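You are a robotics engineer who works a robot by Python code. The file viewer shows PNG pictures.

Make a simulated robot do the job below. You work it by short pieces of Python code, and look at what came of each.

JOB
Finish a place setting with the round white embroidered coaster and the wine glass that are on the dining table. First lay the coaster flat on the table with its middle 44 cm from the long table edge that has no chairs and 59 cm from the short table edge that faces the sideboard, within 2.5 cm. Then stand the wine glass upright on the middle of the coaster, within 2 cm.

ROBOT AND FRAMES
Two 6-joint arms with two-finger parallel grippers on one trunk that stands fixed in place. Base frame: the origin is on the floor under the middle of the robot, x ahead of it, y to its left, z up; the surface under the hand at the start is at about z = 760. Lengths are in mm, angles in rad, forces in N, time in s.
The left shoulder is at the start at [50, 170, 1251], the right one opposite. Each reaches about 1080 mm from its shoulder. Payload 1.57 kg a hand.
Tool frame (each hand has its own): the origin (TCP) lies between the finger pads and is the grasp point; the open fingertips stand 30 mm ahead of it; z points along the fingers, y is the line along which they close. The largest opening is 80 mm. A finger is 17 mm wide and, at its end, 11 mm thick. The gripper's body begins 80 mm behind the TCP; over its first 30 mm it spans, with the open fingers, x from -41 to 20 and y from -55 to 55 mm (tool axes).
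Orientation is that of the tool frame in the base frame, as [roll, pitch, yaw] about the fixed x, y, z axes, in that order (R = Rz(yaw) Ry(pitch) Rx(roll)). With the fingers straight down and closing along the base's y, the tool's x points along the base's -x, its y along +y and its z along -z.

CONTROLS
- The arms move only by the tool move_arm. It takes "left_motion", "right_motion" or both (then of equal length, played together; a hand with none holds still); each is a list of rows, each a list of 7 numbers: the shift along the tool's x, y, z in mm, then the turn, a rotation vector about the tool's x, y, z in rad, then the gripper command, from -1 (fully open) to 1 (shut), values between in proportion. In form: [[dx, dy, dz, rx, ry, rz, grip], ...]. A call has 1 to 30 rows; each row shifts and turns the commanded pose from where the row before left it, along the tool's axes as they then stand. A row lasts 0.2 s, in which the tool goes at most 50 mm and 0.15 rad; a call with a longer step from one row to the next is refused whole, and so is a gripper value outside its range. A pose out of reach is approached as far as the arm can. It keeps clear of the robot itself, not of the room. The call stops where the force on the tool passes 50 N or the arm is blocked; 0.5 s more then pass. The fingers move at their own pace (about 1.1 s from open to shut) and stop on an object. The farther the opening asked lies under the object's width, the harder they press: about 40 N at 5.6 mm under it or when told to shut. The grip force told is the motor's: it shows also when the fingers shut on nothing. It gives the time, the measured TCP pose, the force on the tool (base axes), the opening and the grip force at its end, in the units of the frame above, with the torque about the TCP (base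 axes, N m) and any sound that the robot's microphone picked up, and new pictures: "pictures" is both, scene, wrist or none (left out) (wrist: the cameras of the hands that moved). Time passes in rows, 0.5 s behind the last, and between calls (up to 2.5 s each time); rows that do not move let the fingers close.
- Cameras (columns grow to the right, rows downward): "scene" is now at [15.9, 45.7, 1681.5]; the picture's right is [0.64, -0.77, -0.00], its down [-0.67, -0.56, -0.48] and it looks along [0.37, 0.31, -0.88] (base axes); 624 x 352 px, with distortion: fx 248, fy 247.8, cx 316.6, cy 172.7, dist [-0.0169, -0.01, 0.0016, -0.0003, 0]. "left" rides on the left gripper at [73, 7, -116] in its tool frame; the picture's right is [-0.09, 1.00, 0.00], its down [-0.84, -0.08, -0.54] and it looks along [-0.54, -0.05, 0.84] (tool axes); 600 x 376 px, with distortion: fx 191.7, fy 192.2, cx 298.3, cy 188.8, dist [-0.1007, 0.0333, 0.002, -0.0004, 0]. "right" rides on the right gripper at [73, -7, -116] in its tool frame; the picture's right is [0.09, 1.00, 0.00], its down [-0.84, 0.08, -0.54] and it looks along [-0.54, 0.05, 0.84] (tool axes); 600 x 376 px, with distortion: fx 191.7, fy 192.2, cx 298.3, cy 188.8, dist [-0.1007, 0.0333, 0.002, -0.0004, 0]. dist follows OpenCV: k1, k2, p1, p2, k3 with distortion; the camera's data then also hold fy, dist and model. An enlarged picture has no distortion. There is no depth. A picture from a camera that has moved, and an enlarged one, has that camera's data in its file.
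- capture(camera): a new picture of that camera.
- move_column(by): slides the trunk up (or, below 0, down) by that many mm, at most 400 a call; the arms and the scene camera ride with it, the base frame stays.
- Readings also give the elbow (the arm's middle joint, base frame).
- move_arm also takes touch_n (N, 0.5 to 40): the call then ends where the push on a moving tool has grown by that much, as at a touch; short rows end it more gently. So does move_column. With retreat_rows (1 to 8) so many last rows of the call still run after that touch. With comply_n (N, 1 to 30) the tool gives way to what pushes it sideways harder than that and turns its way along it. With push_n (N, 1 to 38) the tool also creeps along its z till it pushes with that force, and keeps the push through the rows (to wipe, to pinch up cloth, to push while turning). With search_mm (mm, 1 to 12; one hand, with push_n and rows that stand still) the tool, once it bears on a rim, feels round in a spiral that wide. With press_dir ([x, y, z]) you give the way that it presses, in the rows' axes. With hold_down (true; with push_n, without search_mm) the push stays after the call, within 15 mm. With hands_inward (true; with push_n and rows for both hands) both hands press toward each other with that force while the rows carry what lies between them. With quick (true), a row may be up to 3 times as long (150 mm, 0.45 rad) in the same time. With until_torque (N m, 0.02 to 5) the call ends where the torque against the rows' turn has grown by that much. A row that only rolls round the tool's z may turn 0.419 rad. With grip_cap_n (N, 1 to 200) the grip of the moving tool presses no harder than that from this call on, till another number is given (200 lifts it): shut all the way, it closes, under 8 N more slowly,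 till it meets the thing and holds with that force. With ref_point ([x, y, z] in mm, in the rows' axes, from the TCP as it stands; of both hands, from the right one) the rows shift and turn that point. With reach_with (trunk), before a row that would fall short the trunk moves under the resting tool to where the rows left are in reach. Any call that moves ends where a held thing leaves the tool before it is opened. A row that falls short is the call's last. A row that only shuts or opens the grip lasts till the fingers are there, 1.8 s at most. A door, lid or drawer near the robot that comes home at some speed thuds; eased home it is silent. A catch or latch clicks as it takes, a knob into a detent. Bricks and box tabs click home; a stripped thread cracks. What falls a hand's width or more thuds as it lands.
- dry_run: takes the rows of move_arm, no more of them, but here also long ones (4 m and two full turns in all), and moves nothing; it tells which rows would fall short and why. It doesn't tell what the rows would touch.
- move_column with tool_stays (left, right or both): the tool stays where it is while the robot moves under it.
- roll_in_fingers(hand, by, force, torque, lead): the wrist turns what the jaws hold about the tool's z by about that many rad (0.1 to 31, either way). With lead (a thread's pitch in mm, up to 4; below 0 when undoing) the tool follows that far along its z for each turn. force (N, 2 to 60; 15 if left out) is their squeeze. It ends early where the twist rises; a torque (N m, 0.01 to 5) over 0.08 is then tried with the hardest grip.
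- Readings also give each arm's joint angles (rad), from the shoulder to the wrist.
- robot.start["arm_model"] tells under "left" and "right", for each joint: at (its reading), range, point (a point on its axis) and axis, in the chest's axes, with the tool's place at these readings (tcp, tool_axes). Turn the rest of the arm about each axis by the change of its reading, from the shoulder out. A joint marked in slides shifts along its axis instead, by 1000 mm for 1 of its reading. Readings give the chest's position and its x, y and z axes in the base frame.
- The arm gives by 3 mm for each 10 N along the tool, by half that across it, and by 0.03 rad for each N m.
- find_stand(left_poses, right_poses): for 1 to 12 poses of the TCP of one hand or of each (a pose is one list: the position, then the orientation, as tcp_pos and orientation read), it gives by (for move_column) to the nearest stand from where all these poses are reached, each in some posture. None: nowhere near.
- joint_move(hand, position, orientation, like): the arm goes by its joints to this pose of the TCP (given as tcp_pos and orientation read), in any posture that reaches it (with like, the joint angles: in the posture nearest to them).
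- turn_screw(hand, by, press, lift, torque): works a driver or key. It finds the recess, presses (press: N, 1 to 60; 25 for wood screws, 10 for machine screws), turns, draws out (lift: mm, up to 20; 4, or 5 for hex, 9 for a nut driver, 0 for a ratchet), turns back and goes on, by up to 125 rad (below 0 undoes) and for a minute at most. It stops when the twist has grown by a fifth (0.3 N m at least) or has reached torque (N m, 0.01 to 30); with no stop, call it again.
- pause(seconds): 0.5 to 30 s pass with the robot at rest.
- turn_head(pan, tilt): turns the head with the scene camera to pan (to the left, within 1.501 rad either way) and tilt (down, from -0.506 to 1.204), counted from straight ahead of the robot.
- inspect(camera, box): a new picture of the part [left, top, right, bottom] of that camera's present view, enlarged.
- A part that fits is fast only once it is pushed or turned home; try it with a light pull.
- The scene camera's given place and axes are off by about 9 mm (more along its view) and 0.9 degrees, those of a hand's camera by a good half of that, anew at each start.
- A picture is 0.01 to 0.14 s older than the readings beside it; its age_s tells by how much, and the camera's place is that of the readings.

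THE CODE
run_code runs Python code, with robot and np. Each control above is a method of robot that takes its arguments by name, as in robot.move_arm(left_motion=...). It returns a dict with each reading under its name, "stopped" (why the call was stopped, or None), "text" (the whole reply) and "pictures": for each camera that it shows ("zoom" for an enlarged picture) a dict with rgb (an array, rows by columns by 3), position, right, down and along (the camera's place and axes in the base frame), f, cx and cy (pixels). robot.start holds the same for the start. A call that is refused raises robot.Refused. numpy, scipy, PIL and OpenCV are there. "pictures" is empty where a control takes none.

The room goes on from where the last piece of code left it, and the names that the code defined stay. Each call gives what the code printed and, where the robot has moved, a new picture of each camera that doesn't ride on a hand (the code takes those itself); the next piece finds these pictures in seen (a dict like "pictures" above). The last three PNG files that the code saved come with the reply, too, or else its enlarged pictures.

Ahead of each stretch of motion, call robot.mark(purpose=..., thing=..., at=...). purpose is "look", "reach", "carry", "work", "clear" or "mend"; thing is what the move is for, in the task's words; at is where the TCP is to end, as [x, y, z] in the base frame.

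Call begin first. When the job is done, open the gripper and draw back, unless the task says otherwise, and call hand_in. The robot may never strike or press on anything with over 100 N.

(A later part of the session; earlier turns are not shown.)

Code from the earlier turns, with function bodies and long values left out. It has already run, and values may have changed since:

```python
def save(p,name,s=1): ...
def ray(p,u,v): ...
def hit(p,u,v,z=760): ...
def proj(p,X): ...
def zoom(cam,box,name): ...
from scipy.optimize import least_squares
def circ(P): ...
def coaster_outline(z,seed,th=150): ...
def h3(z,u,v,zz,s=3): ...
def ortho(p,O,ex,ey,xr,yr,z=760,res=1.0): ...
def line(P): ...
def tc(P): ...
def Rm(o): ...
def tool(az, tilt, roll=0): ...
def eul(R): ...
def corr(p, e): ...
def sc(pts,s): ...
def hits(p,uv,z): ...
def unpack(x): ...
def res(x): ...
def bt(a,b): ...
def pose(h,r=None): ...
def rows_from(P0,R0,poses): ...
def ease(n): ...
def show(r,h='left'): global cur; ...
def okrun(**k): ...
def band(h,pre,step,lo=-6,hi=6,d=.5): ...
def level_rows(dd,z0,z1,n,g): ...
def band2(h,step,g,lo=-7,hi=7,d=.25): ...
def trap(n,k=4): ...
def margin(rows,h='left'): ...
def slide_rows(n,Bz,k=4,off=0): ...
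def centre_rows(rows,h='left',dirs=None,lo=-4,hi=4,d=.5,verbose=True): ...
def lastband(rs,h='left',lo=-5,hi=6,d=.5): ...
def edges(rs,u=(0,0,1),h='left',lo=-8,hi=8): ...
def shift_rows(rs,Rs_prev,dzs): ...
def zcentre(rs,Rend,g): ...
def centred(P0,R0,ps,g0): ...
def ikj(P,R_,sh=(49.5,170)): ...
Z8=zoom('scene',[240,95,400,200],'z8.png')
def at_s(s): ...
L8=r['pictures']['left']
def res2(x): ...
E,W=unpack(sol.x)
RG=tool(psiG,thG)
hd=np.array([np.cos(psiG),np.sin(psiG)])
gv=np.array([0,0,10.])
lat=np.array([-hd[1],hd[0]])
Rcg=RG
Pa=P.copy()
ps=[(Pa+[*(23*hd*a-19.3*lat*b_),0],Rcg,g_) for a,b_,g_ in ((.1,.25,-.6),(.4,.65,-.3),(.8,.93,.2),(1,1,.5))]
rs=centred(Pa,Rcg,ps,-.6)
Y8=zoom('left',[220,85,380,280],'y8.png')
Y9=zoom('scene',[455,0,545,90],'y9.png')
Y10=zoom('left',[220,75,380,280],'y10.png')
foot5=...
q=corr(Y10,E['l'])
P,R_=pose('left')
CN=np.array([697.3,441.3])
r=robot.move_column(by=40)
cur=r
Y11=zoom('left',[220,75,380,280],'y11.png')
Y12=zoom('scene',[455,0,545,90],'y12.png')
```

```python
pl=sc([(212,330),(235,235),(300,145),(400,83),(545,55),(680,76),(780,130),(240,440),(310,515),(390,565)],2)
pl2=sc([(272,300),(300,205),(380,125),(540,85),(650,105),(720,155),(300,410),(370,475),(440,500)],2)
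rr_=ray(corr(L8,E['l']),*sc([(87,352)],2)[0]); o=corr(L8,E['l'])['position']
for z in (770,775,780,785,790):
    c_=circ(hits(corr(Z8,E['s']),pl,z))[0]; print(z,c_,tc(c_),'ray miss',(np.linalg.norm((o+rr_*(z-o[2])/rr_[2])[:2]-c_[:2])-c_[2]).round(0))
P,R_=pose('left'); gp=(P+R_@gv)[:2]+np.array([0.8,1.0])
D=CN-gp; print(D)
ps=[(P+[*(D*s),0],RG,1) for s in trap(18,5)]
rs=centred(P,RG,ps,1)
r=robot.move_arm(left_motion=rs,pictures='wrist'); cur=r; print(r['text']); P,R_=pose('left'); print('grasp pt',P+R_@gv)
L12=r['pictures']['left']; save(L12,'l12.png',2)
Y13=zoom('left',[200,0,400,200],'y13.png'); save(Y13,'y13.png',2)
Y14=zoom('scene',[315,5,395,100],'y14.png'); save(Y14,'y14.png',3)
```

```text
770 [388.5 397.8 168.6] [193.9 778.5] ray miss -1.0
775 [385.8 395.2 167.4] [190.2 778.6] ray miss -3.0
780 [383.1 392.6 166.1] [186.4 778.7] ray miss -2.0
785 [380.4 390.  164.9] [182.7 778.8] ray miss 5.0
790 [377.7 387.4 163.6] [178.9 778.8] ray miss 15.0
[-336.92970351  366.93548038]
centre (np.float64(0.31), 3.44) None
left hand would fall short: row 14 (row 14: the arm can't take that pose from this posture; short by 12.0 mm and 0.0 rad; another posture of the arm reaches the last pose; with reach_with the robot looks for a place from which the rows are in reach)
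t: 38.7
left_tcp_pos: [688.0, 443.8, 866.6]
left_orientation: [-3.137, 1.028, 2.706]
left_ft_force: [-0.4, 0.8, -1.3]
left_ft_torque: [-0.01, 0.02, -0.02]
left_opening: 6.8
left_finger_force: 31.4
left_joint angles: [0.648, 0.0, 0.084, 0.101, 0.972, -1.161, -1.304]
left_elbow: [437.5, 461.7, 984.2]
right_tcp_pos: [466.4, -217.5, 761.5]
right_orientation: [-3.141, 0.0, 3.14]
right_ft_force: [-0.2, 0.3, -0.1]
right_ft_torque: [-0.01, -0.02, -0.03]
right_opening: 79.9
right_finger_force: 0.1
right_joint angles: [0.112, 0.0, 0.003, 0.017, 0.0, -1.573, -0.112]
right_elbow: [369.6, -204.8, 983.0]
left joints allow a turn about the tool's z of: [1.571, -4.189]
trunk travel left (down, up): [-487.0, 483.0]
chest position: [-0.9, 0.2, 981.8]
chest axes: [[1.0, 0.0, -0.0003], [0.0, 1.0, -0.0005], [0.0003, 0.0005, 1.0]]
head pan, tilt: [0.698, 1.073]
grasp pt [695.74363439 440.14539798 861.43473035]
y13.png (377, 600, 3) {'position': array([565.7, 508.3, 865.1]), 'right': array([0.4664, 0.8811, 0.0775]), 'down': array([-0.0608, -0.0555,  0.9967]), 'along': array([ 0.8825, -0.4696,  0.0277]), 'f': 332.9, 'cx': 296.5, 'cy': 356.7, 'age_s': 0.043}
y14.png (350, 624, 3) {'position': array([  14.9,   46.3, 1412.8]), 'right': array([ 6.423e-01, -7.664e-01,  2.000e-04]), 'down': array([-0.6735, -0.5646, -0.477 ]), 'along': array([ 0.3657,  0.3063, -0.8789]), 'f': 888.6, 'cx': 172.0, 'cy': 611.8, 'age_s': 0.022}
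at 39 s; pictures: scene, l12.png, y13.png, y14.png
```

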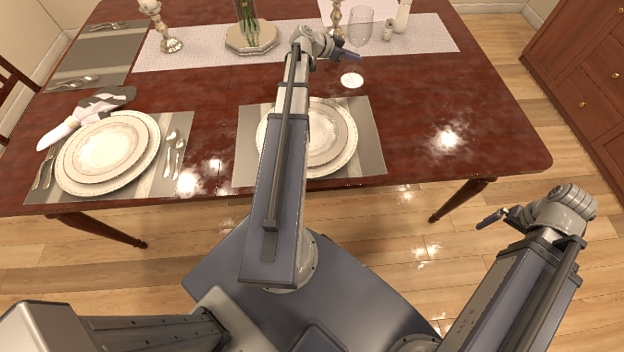

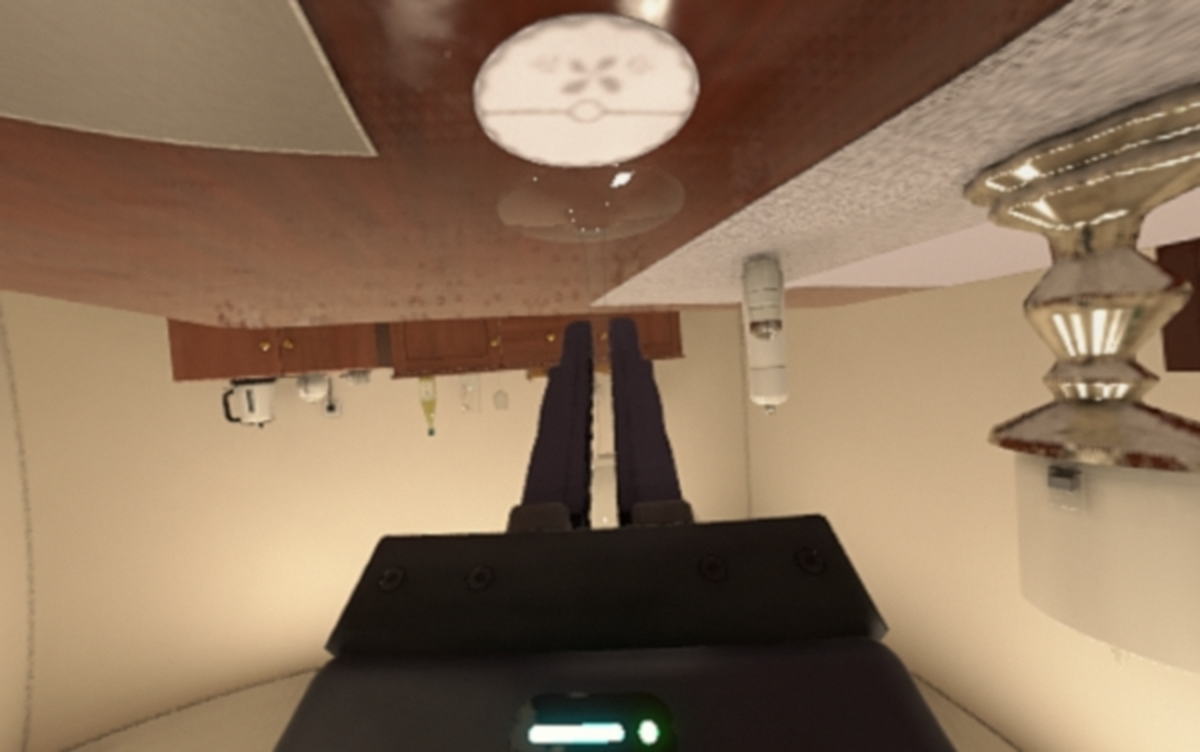

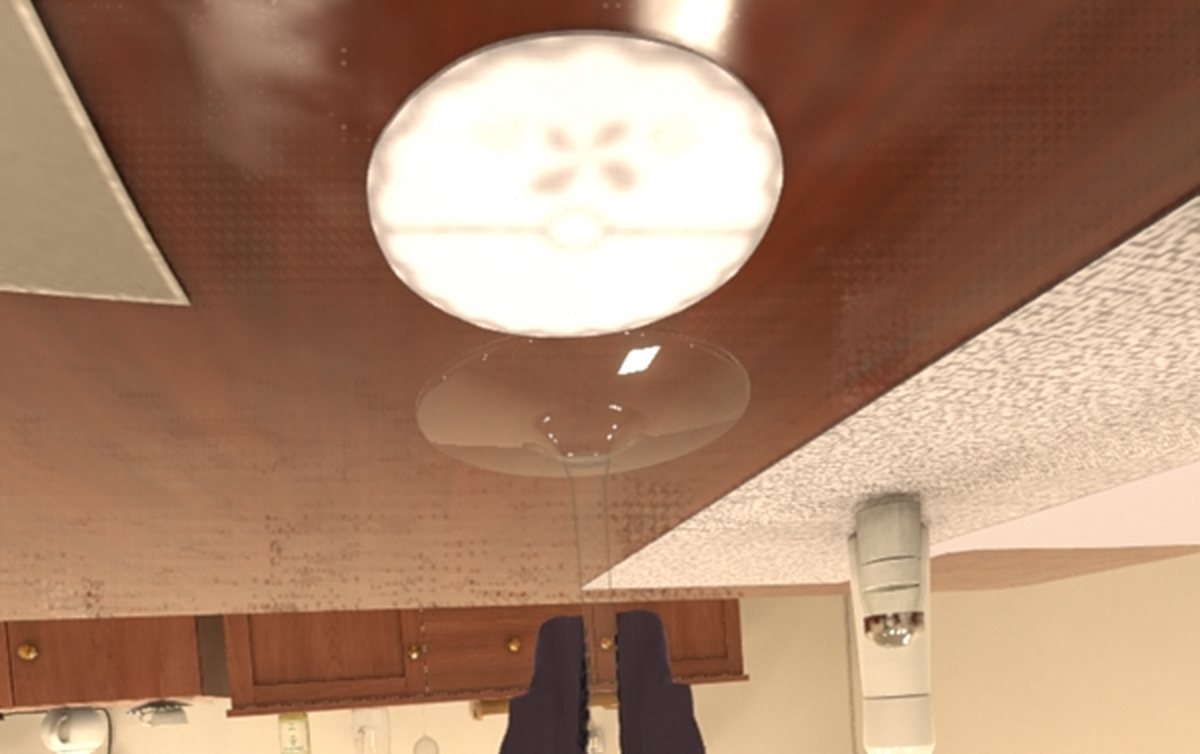

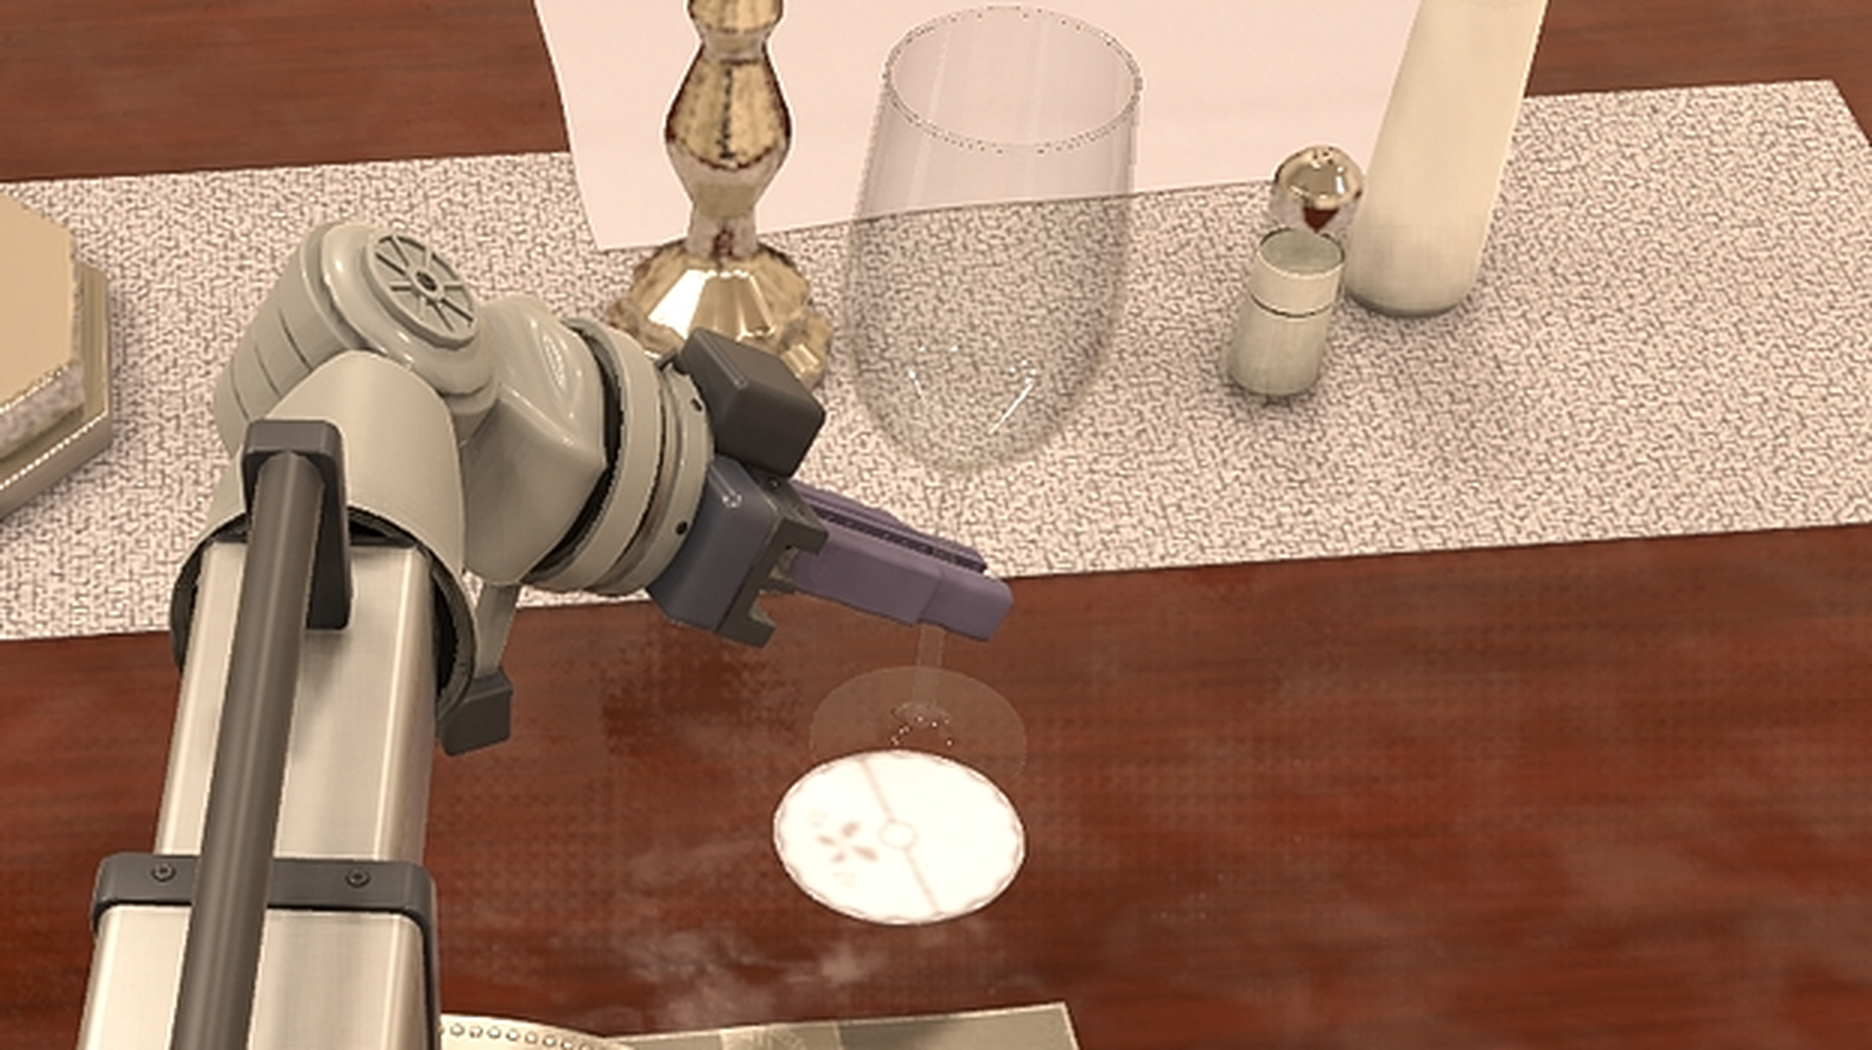

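```python
def fitr(q,pts,rad,z0):
    f=lambda x: np.linalg.norm(hits(q,pts,x[2])[:,:2]-x[:2],axis=1)-rad
    c0=hits(q,pts,z0)[:,:2].mean(0); s=least_squares(f,[*c0,z0]); return s.x.round(1)
q=corr(Y13,E['l'])
cp=sc([(367,190),(385,130),(450,65),(520,38),(590,32),(690,52),(755,105),(783,170),(765,240),(690,305),(560,337),(450,312),(385,250)],2)
fp=sc([(416,412),(443,377),(510,343),(690,337),(735,358),(750,390),(730,428),(660,463),(570,477),(480,468),(428,440)],2)
print('hand: coaster',fitr(q,cp,44.1,762),'foot',fitr(q,fp,37.3,803))
qs=corr(Y14,E['s'])
cs_=sc([(773,828),(795,780),(850,754),(900,751),(970,770),(1015,808),(1026,845),(1005,892),(920,924),(840,910),(790,872)],3)
rim2=sc([(883,75),(905,35),(1000,6),(1090,22),(1142,80),(1110,128),(1020,152),(930,135)],3)
print('scene: coaster',circ(hits(qs,cs_,762)),'rim',circ(hits(qs,rim2,975+40.5)))
```

```text
hand: coaster [693.3 443.6 765.2] foot [694.4 441.6 806.5]
scene: coaster (array([697.2, 441.9,  44.7]), np.float64(0.62)) rim (array([697.7, 441.7,  35.6]), np.float64(0.76))
at 39 s; pictures: none, as the robot has not moved
```

```python
r=robot.move_column(by=-33); show(r); print(r['trunk travel left (down, up)'])
r=robot.move_column(by=-8,touch_n=2); cur=r; print(r['text'])
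Y15=zoom('left',[215,70,385,230],'y15.png'); save(Y15,'y15.png',2)
```

```text
stopped None t 39.6
left tcp_pos [687.7, 442.9, 834.6]
left orientation [-3.138, 1.027, 2.704]
left ft_force [-0.1, -1.4, -1.7]
left ft_torque [-0.01, -0.02, 0.0]
left opening 6.8
left finger_force 31.0
left joint angles [0.648, 0.0, 0.084, 0.101, 0.97, -1.161, -1.304]
chest [-0.7, 0.4, 946.5] [1.0, 0.0, -0.0004]
[-454.0, 516.0]
t: 41.0
left_tcp_pos: [686.1, 443.9, 829.1]
left_orientation: [-3.138, 1.024, 2.704]
left_ft_force: [0.3, 0.5, 9.3]
left_ft_torque: [0.14, 0.19, -0.04]
left_opening: 6.8
left_finger_force: 31.4
left_joint angles: [0.648, 0.0, 0.084, 0.101, 0.967, -1.161, -1.302]
left_elbow: [435.6, 464.9, 940.7]
right_tcp_pos: [466.3, -217.4, 722.2]
right_orientation: [-3.141, 0.002, 3.14]
right_ft_force: [-0.1, -0.5, -0.8]
right_ft_torque: [-0.01, 0.01, 0.02]
right_opening: 79.9
right_finger_force: 0.1
right_joint angles: [0.112, 0.0, 0.003, 0.017, 0.0, -1.573, -0.112]
right_elbow: [369.3, -208.6, 942.5]
trunk travel left (down, up): [-447.0, 523.0]
chest position: [0.1, 0.4, 941.6]
chest axes: [[1.0, 0.0, 0.0004], [0.0, 1.0, 0.0], [-0.0004, 0.0, 1.0]]
head pan, tilt: [0.698, 1.073]
stopped: the force on the tool changed by as much as was asked; the commanded pose is now the measured one
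y15.png (377, 600, 3) {'position': array([566.2, 508.7, 826.5]), 'right': array([0.466 , 0.8814, 0.0784]), 'down': array([-0.0574, -0.0583,  0.9967]), 'along': array([ 0.8829, -0.4689,  0.0234]), 'f': 430.5, 'cx': 295.6, 'cy': 282.2, 'age_s': 0.033}
at 41 s; pictures: scene, y15.png
```

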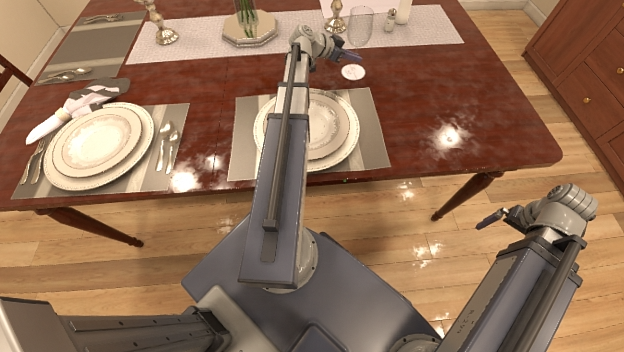

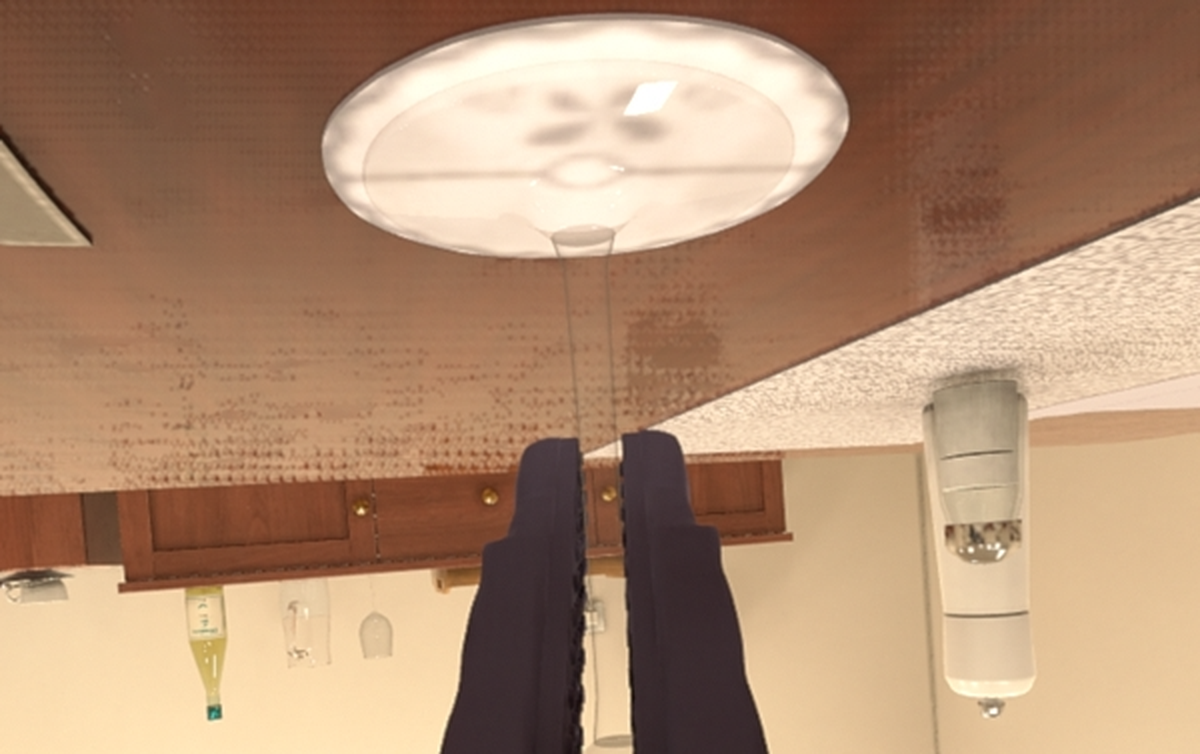

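```python
P,R_=pose('left')
ps=[(P.copy(),R_,0.0)]+[(P+[*(-105*hd*s),0],R_,g_) for s,g_ in zip(trap(7,3),(-.4,-.7,-1,-1,-1,-1,-1))]
rs=rows_from(P,R_,ps); rs[0]=[0,0,0,0,0,0,0.0]
e0=zcentre([],R_,1); e1=zcentre(rs,R_,-1); print(e0,e1)
dz=np.r_[0,e0[0],np.zeros(6)]+np.r_[0,np.diff(np.r_[0,trap(7,3)])]*(e1[0]-e0[0])
rs=[rs[0]]+shift_rows(rs[1:],[R_]*7,dz[1:]); print(robot.dry_run(left_motion=rs)['text'])
robot.mark(purpose='clear',thing='wine glass',at=[float(ps[-1][0][0]),float(ps[-1][0][1]),1010])
r=robot.move_arm(left_motion=rs,pictures='wrist'); cur=r; print(r['text'])
save(r['pictures']['left'],'l16.png',2)
```

```text
(np.float64(0.31), 3.44) (np.float64(0.38), 3.5)
every row is in reach
t: 44.6
left_tcp_pos: [591.1, 486.7, 828.0]
left_orientation: [-3.137, 1.027, 2.71]
left_ft_force: [0.4, -0.5, -0.4]
left_ft_torque: [-0.02, 0.0, 0.0]
left_opening: 80.2
left_finger_force: 0.1
left_joint angles: [0.819, 0.0, 0.063, 0.08, 1.004, -1.304, -1.401]
left_elbow: [352.1, 495.5, 942.9]
right_tcp_pos: [466.6, -217.1, 721.8]
right_orientation: [-3.141, 0.0, 3.14]
right_ft_force: [-0.8, -0.6, 0.0]
right_ft_torque: [0.0, -0.01, 0.04]
right_opening: 79.9
right_finger_force: 0.0
right_joint angles: [0.112, 0.0, 0.003, 0.017, 0.0, -1.573, -0.112]
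right_elbow: [369.3, -208.6, 942.5]
left joints allow a turn about the tool's z of: [1.571, -4.363]
trunk travel left (down, up): [-448.0, 522.0]
chest position: [0.5, 0.8, 941.4]
chest axes: [[1.0, 0.0, 0.0], [0.0, 1.0, -0.0005], [0.0, 0.0005, 1.0]]
head pan, tilt: [0.698, 1.073]
at 45 s; pictures: scene, l16.png
```

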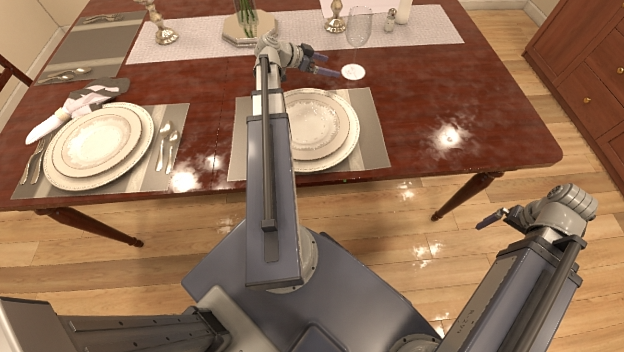

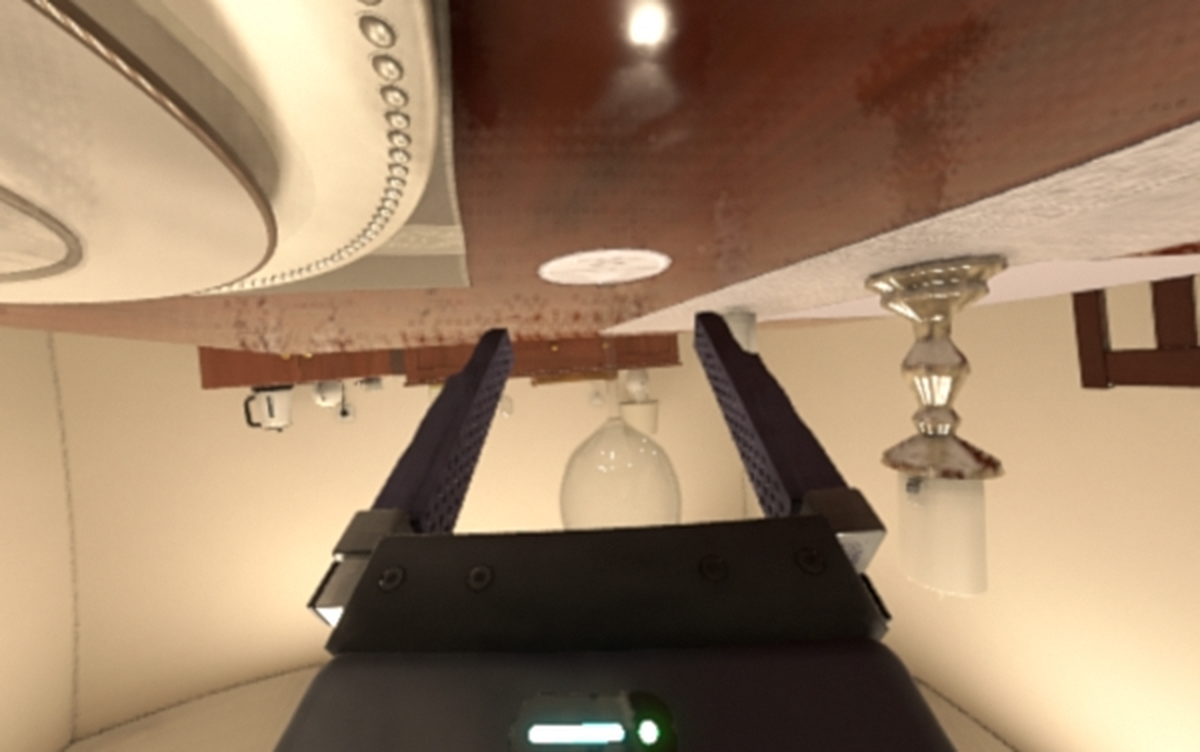

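```python
r=robot.move_column(by=200); show(r)
Sf=robot.capture(camera='scene')['pictures']['scene']; save(Sf,'sf.png',3)
u,v=proj(corr(Sf,E['s']),[*CN,762])[0]
F1=zoom('scene',[int(u-18),int(v-14),int(u+18),int(v+14)],'f1.png'); save(F1,'f1.png',2)
F2=zoom('scene',[int(u-40),int(v-65),int(u+50),int(v+20)],'f2.png'); save(F2,'f2.png',3)
c=coaster_outline(F1,(312,175),130); cn=circ(hits(corr(F1,E['s']),c[::10],762)); print('coaster',cn,tc(cn[0]))
```

```text
stopped None t 47.4
left tcp_pos [591.1, 488.1, 1028.2]
left orientation [-3.137, 1.031, 2.708]
left ft_force [0.0, 0.1, -0.7]
left ft_torque [0.0, 0.0, 0.04]
left opening 80.2
left finger_force 0.0
left joint angles [0.82, 0.0, 0.063, 0.08, 1.007, -1.306, -1.403]
chest [-0.7, -0.1, 1141.6] [1.0, 0.0, -0.0001]
f1.png (350, 624, 3) {'position': array([  14.6,   46.4, 1572.7]), 'right': array([ 6.423e-01, -7.664e-01,  3.000e-04]), 'down': array([-0.6735, -0.5646, -0.4771]), 'along': array([ 0.3659,  0.3062, -0.8788]), 'f': 3066.8, 'cx': -65.2, 'cy': 965.8, 'age_s': 0.03}
f2.png (350, 624, 3) {'position': array([  14.6,   46.4, 1572.7]), 'right': array([ 6.423e-01, -7.664e-01,  3.000e-04]), 'down': array([-0.6735, -0.5646, -0.4771]), 'along': array([ 0.3659,  0.3062, -0.8788]), 'f': 1004.8, 'cx': 166.8, 'cy': 527.4, 'age_s': 0.03}
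coaster (array([697. , 441.8,  44. ]), np.float64(0.29)) [442.7 590.9]
at 47 s; pictures: scene, sf.png, f1.png, f2.png
```

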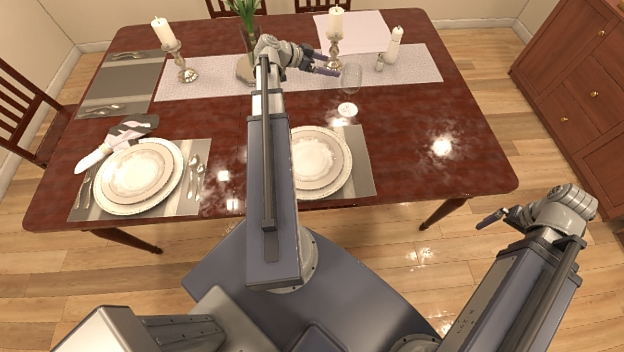

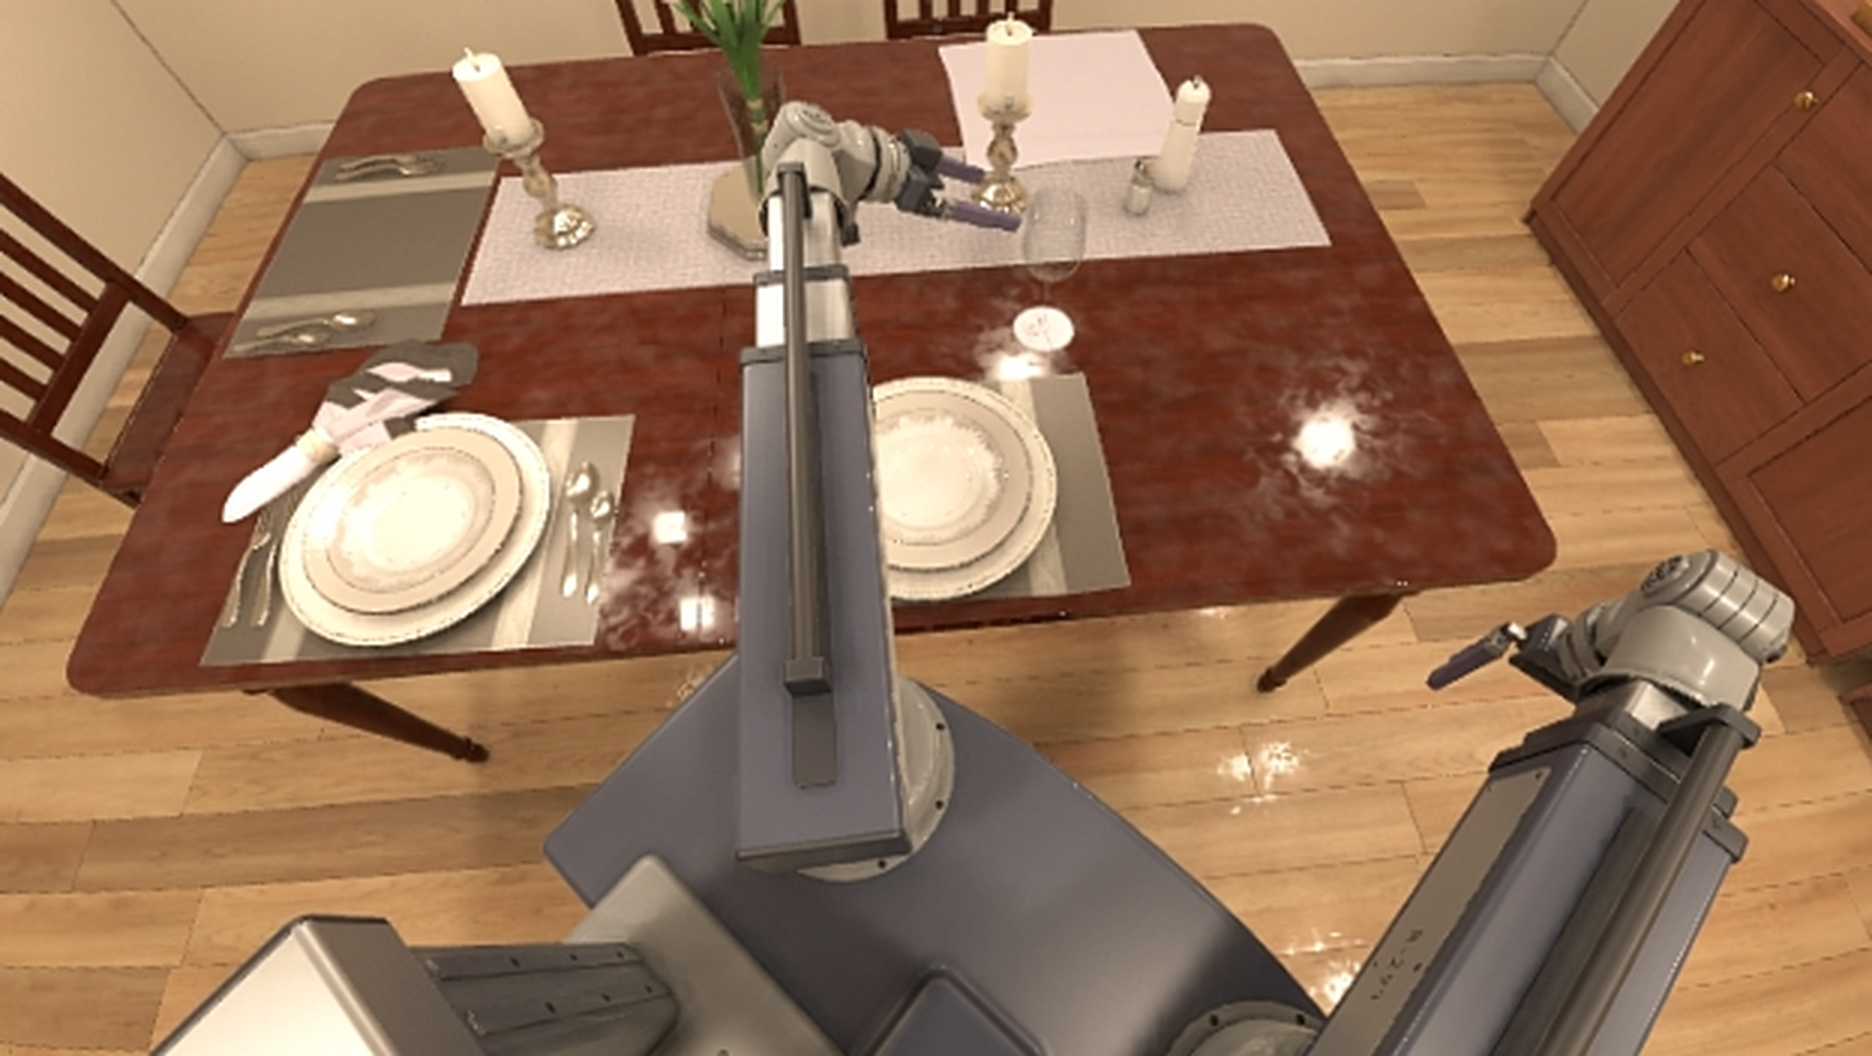

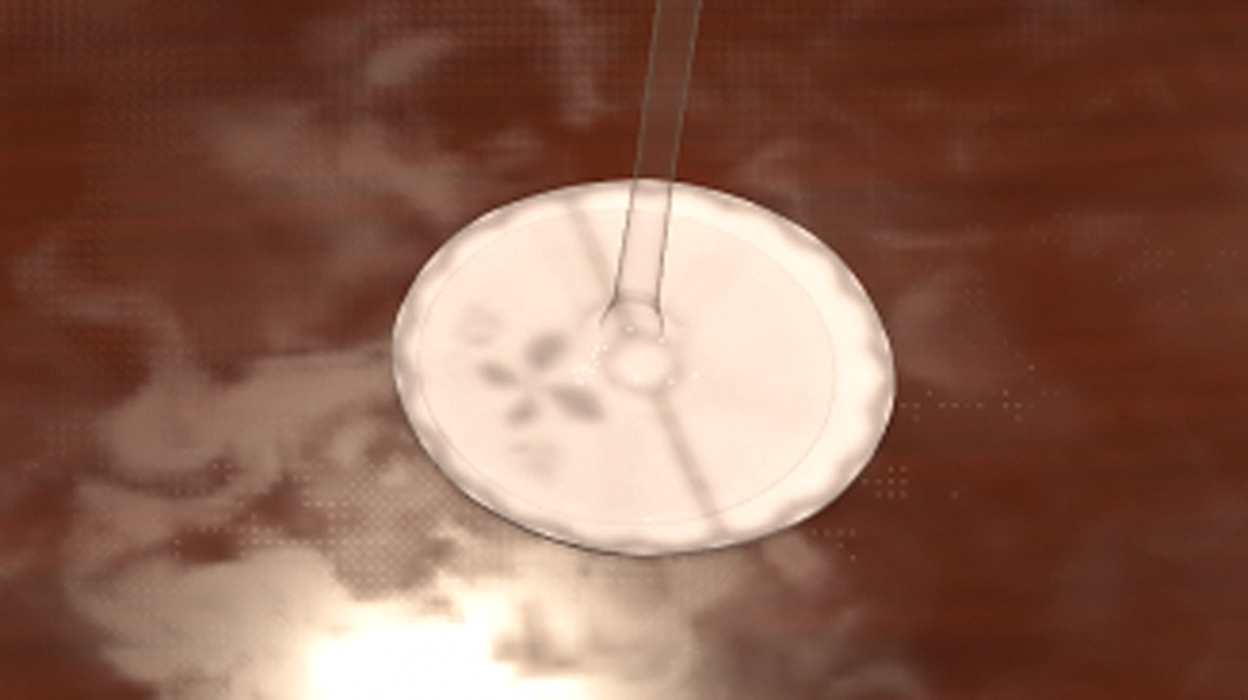

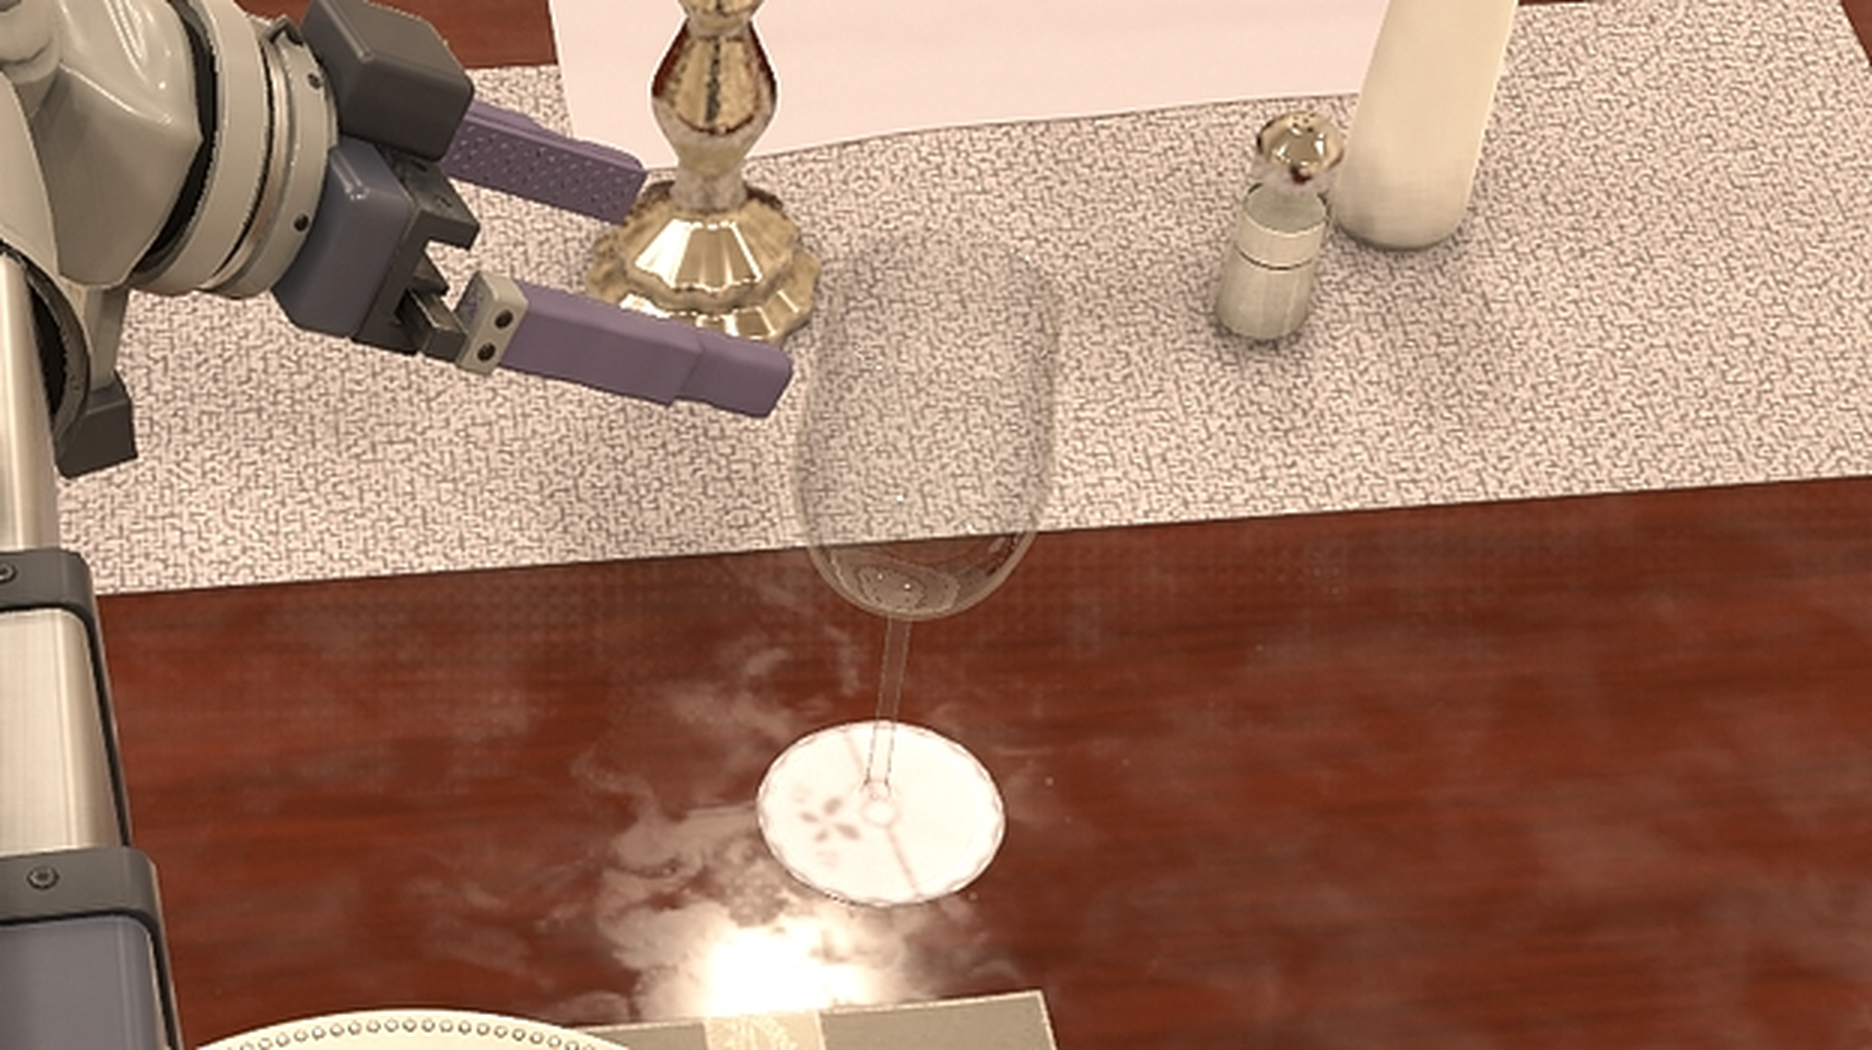

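Request:
hand_in()

```text
Handed in.
```

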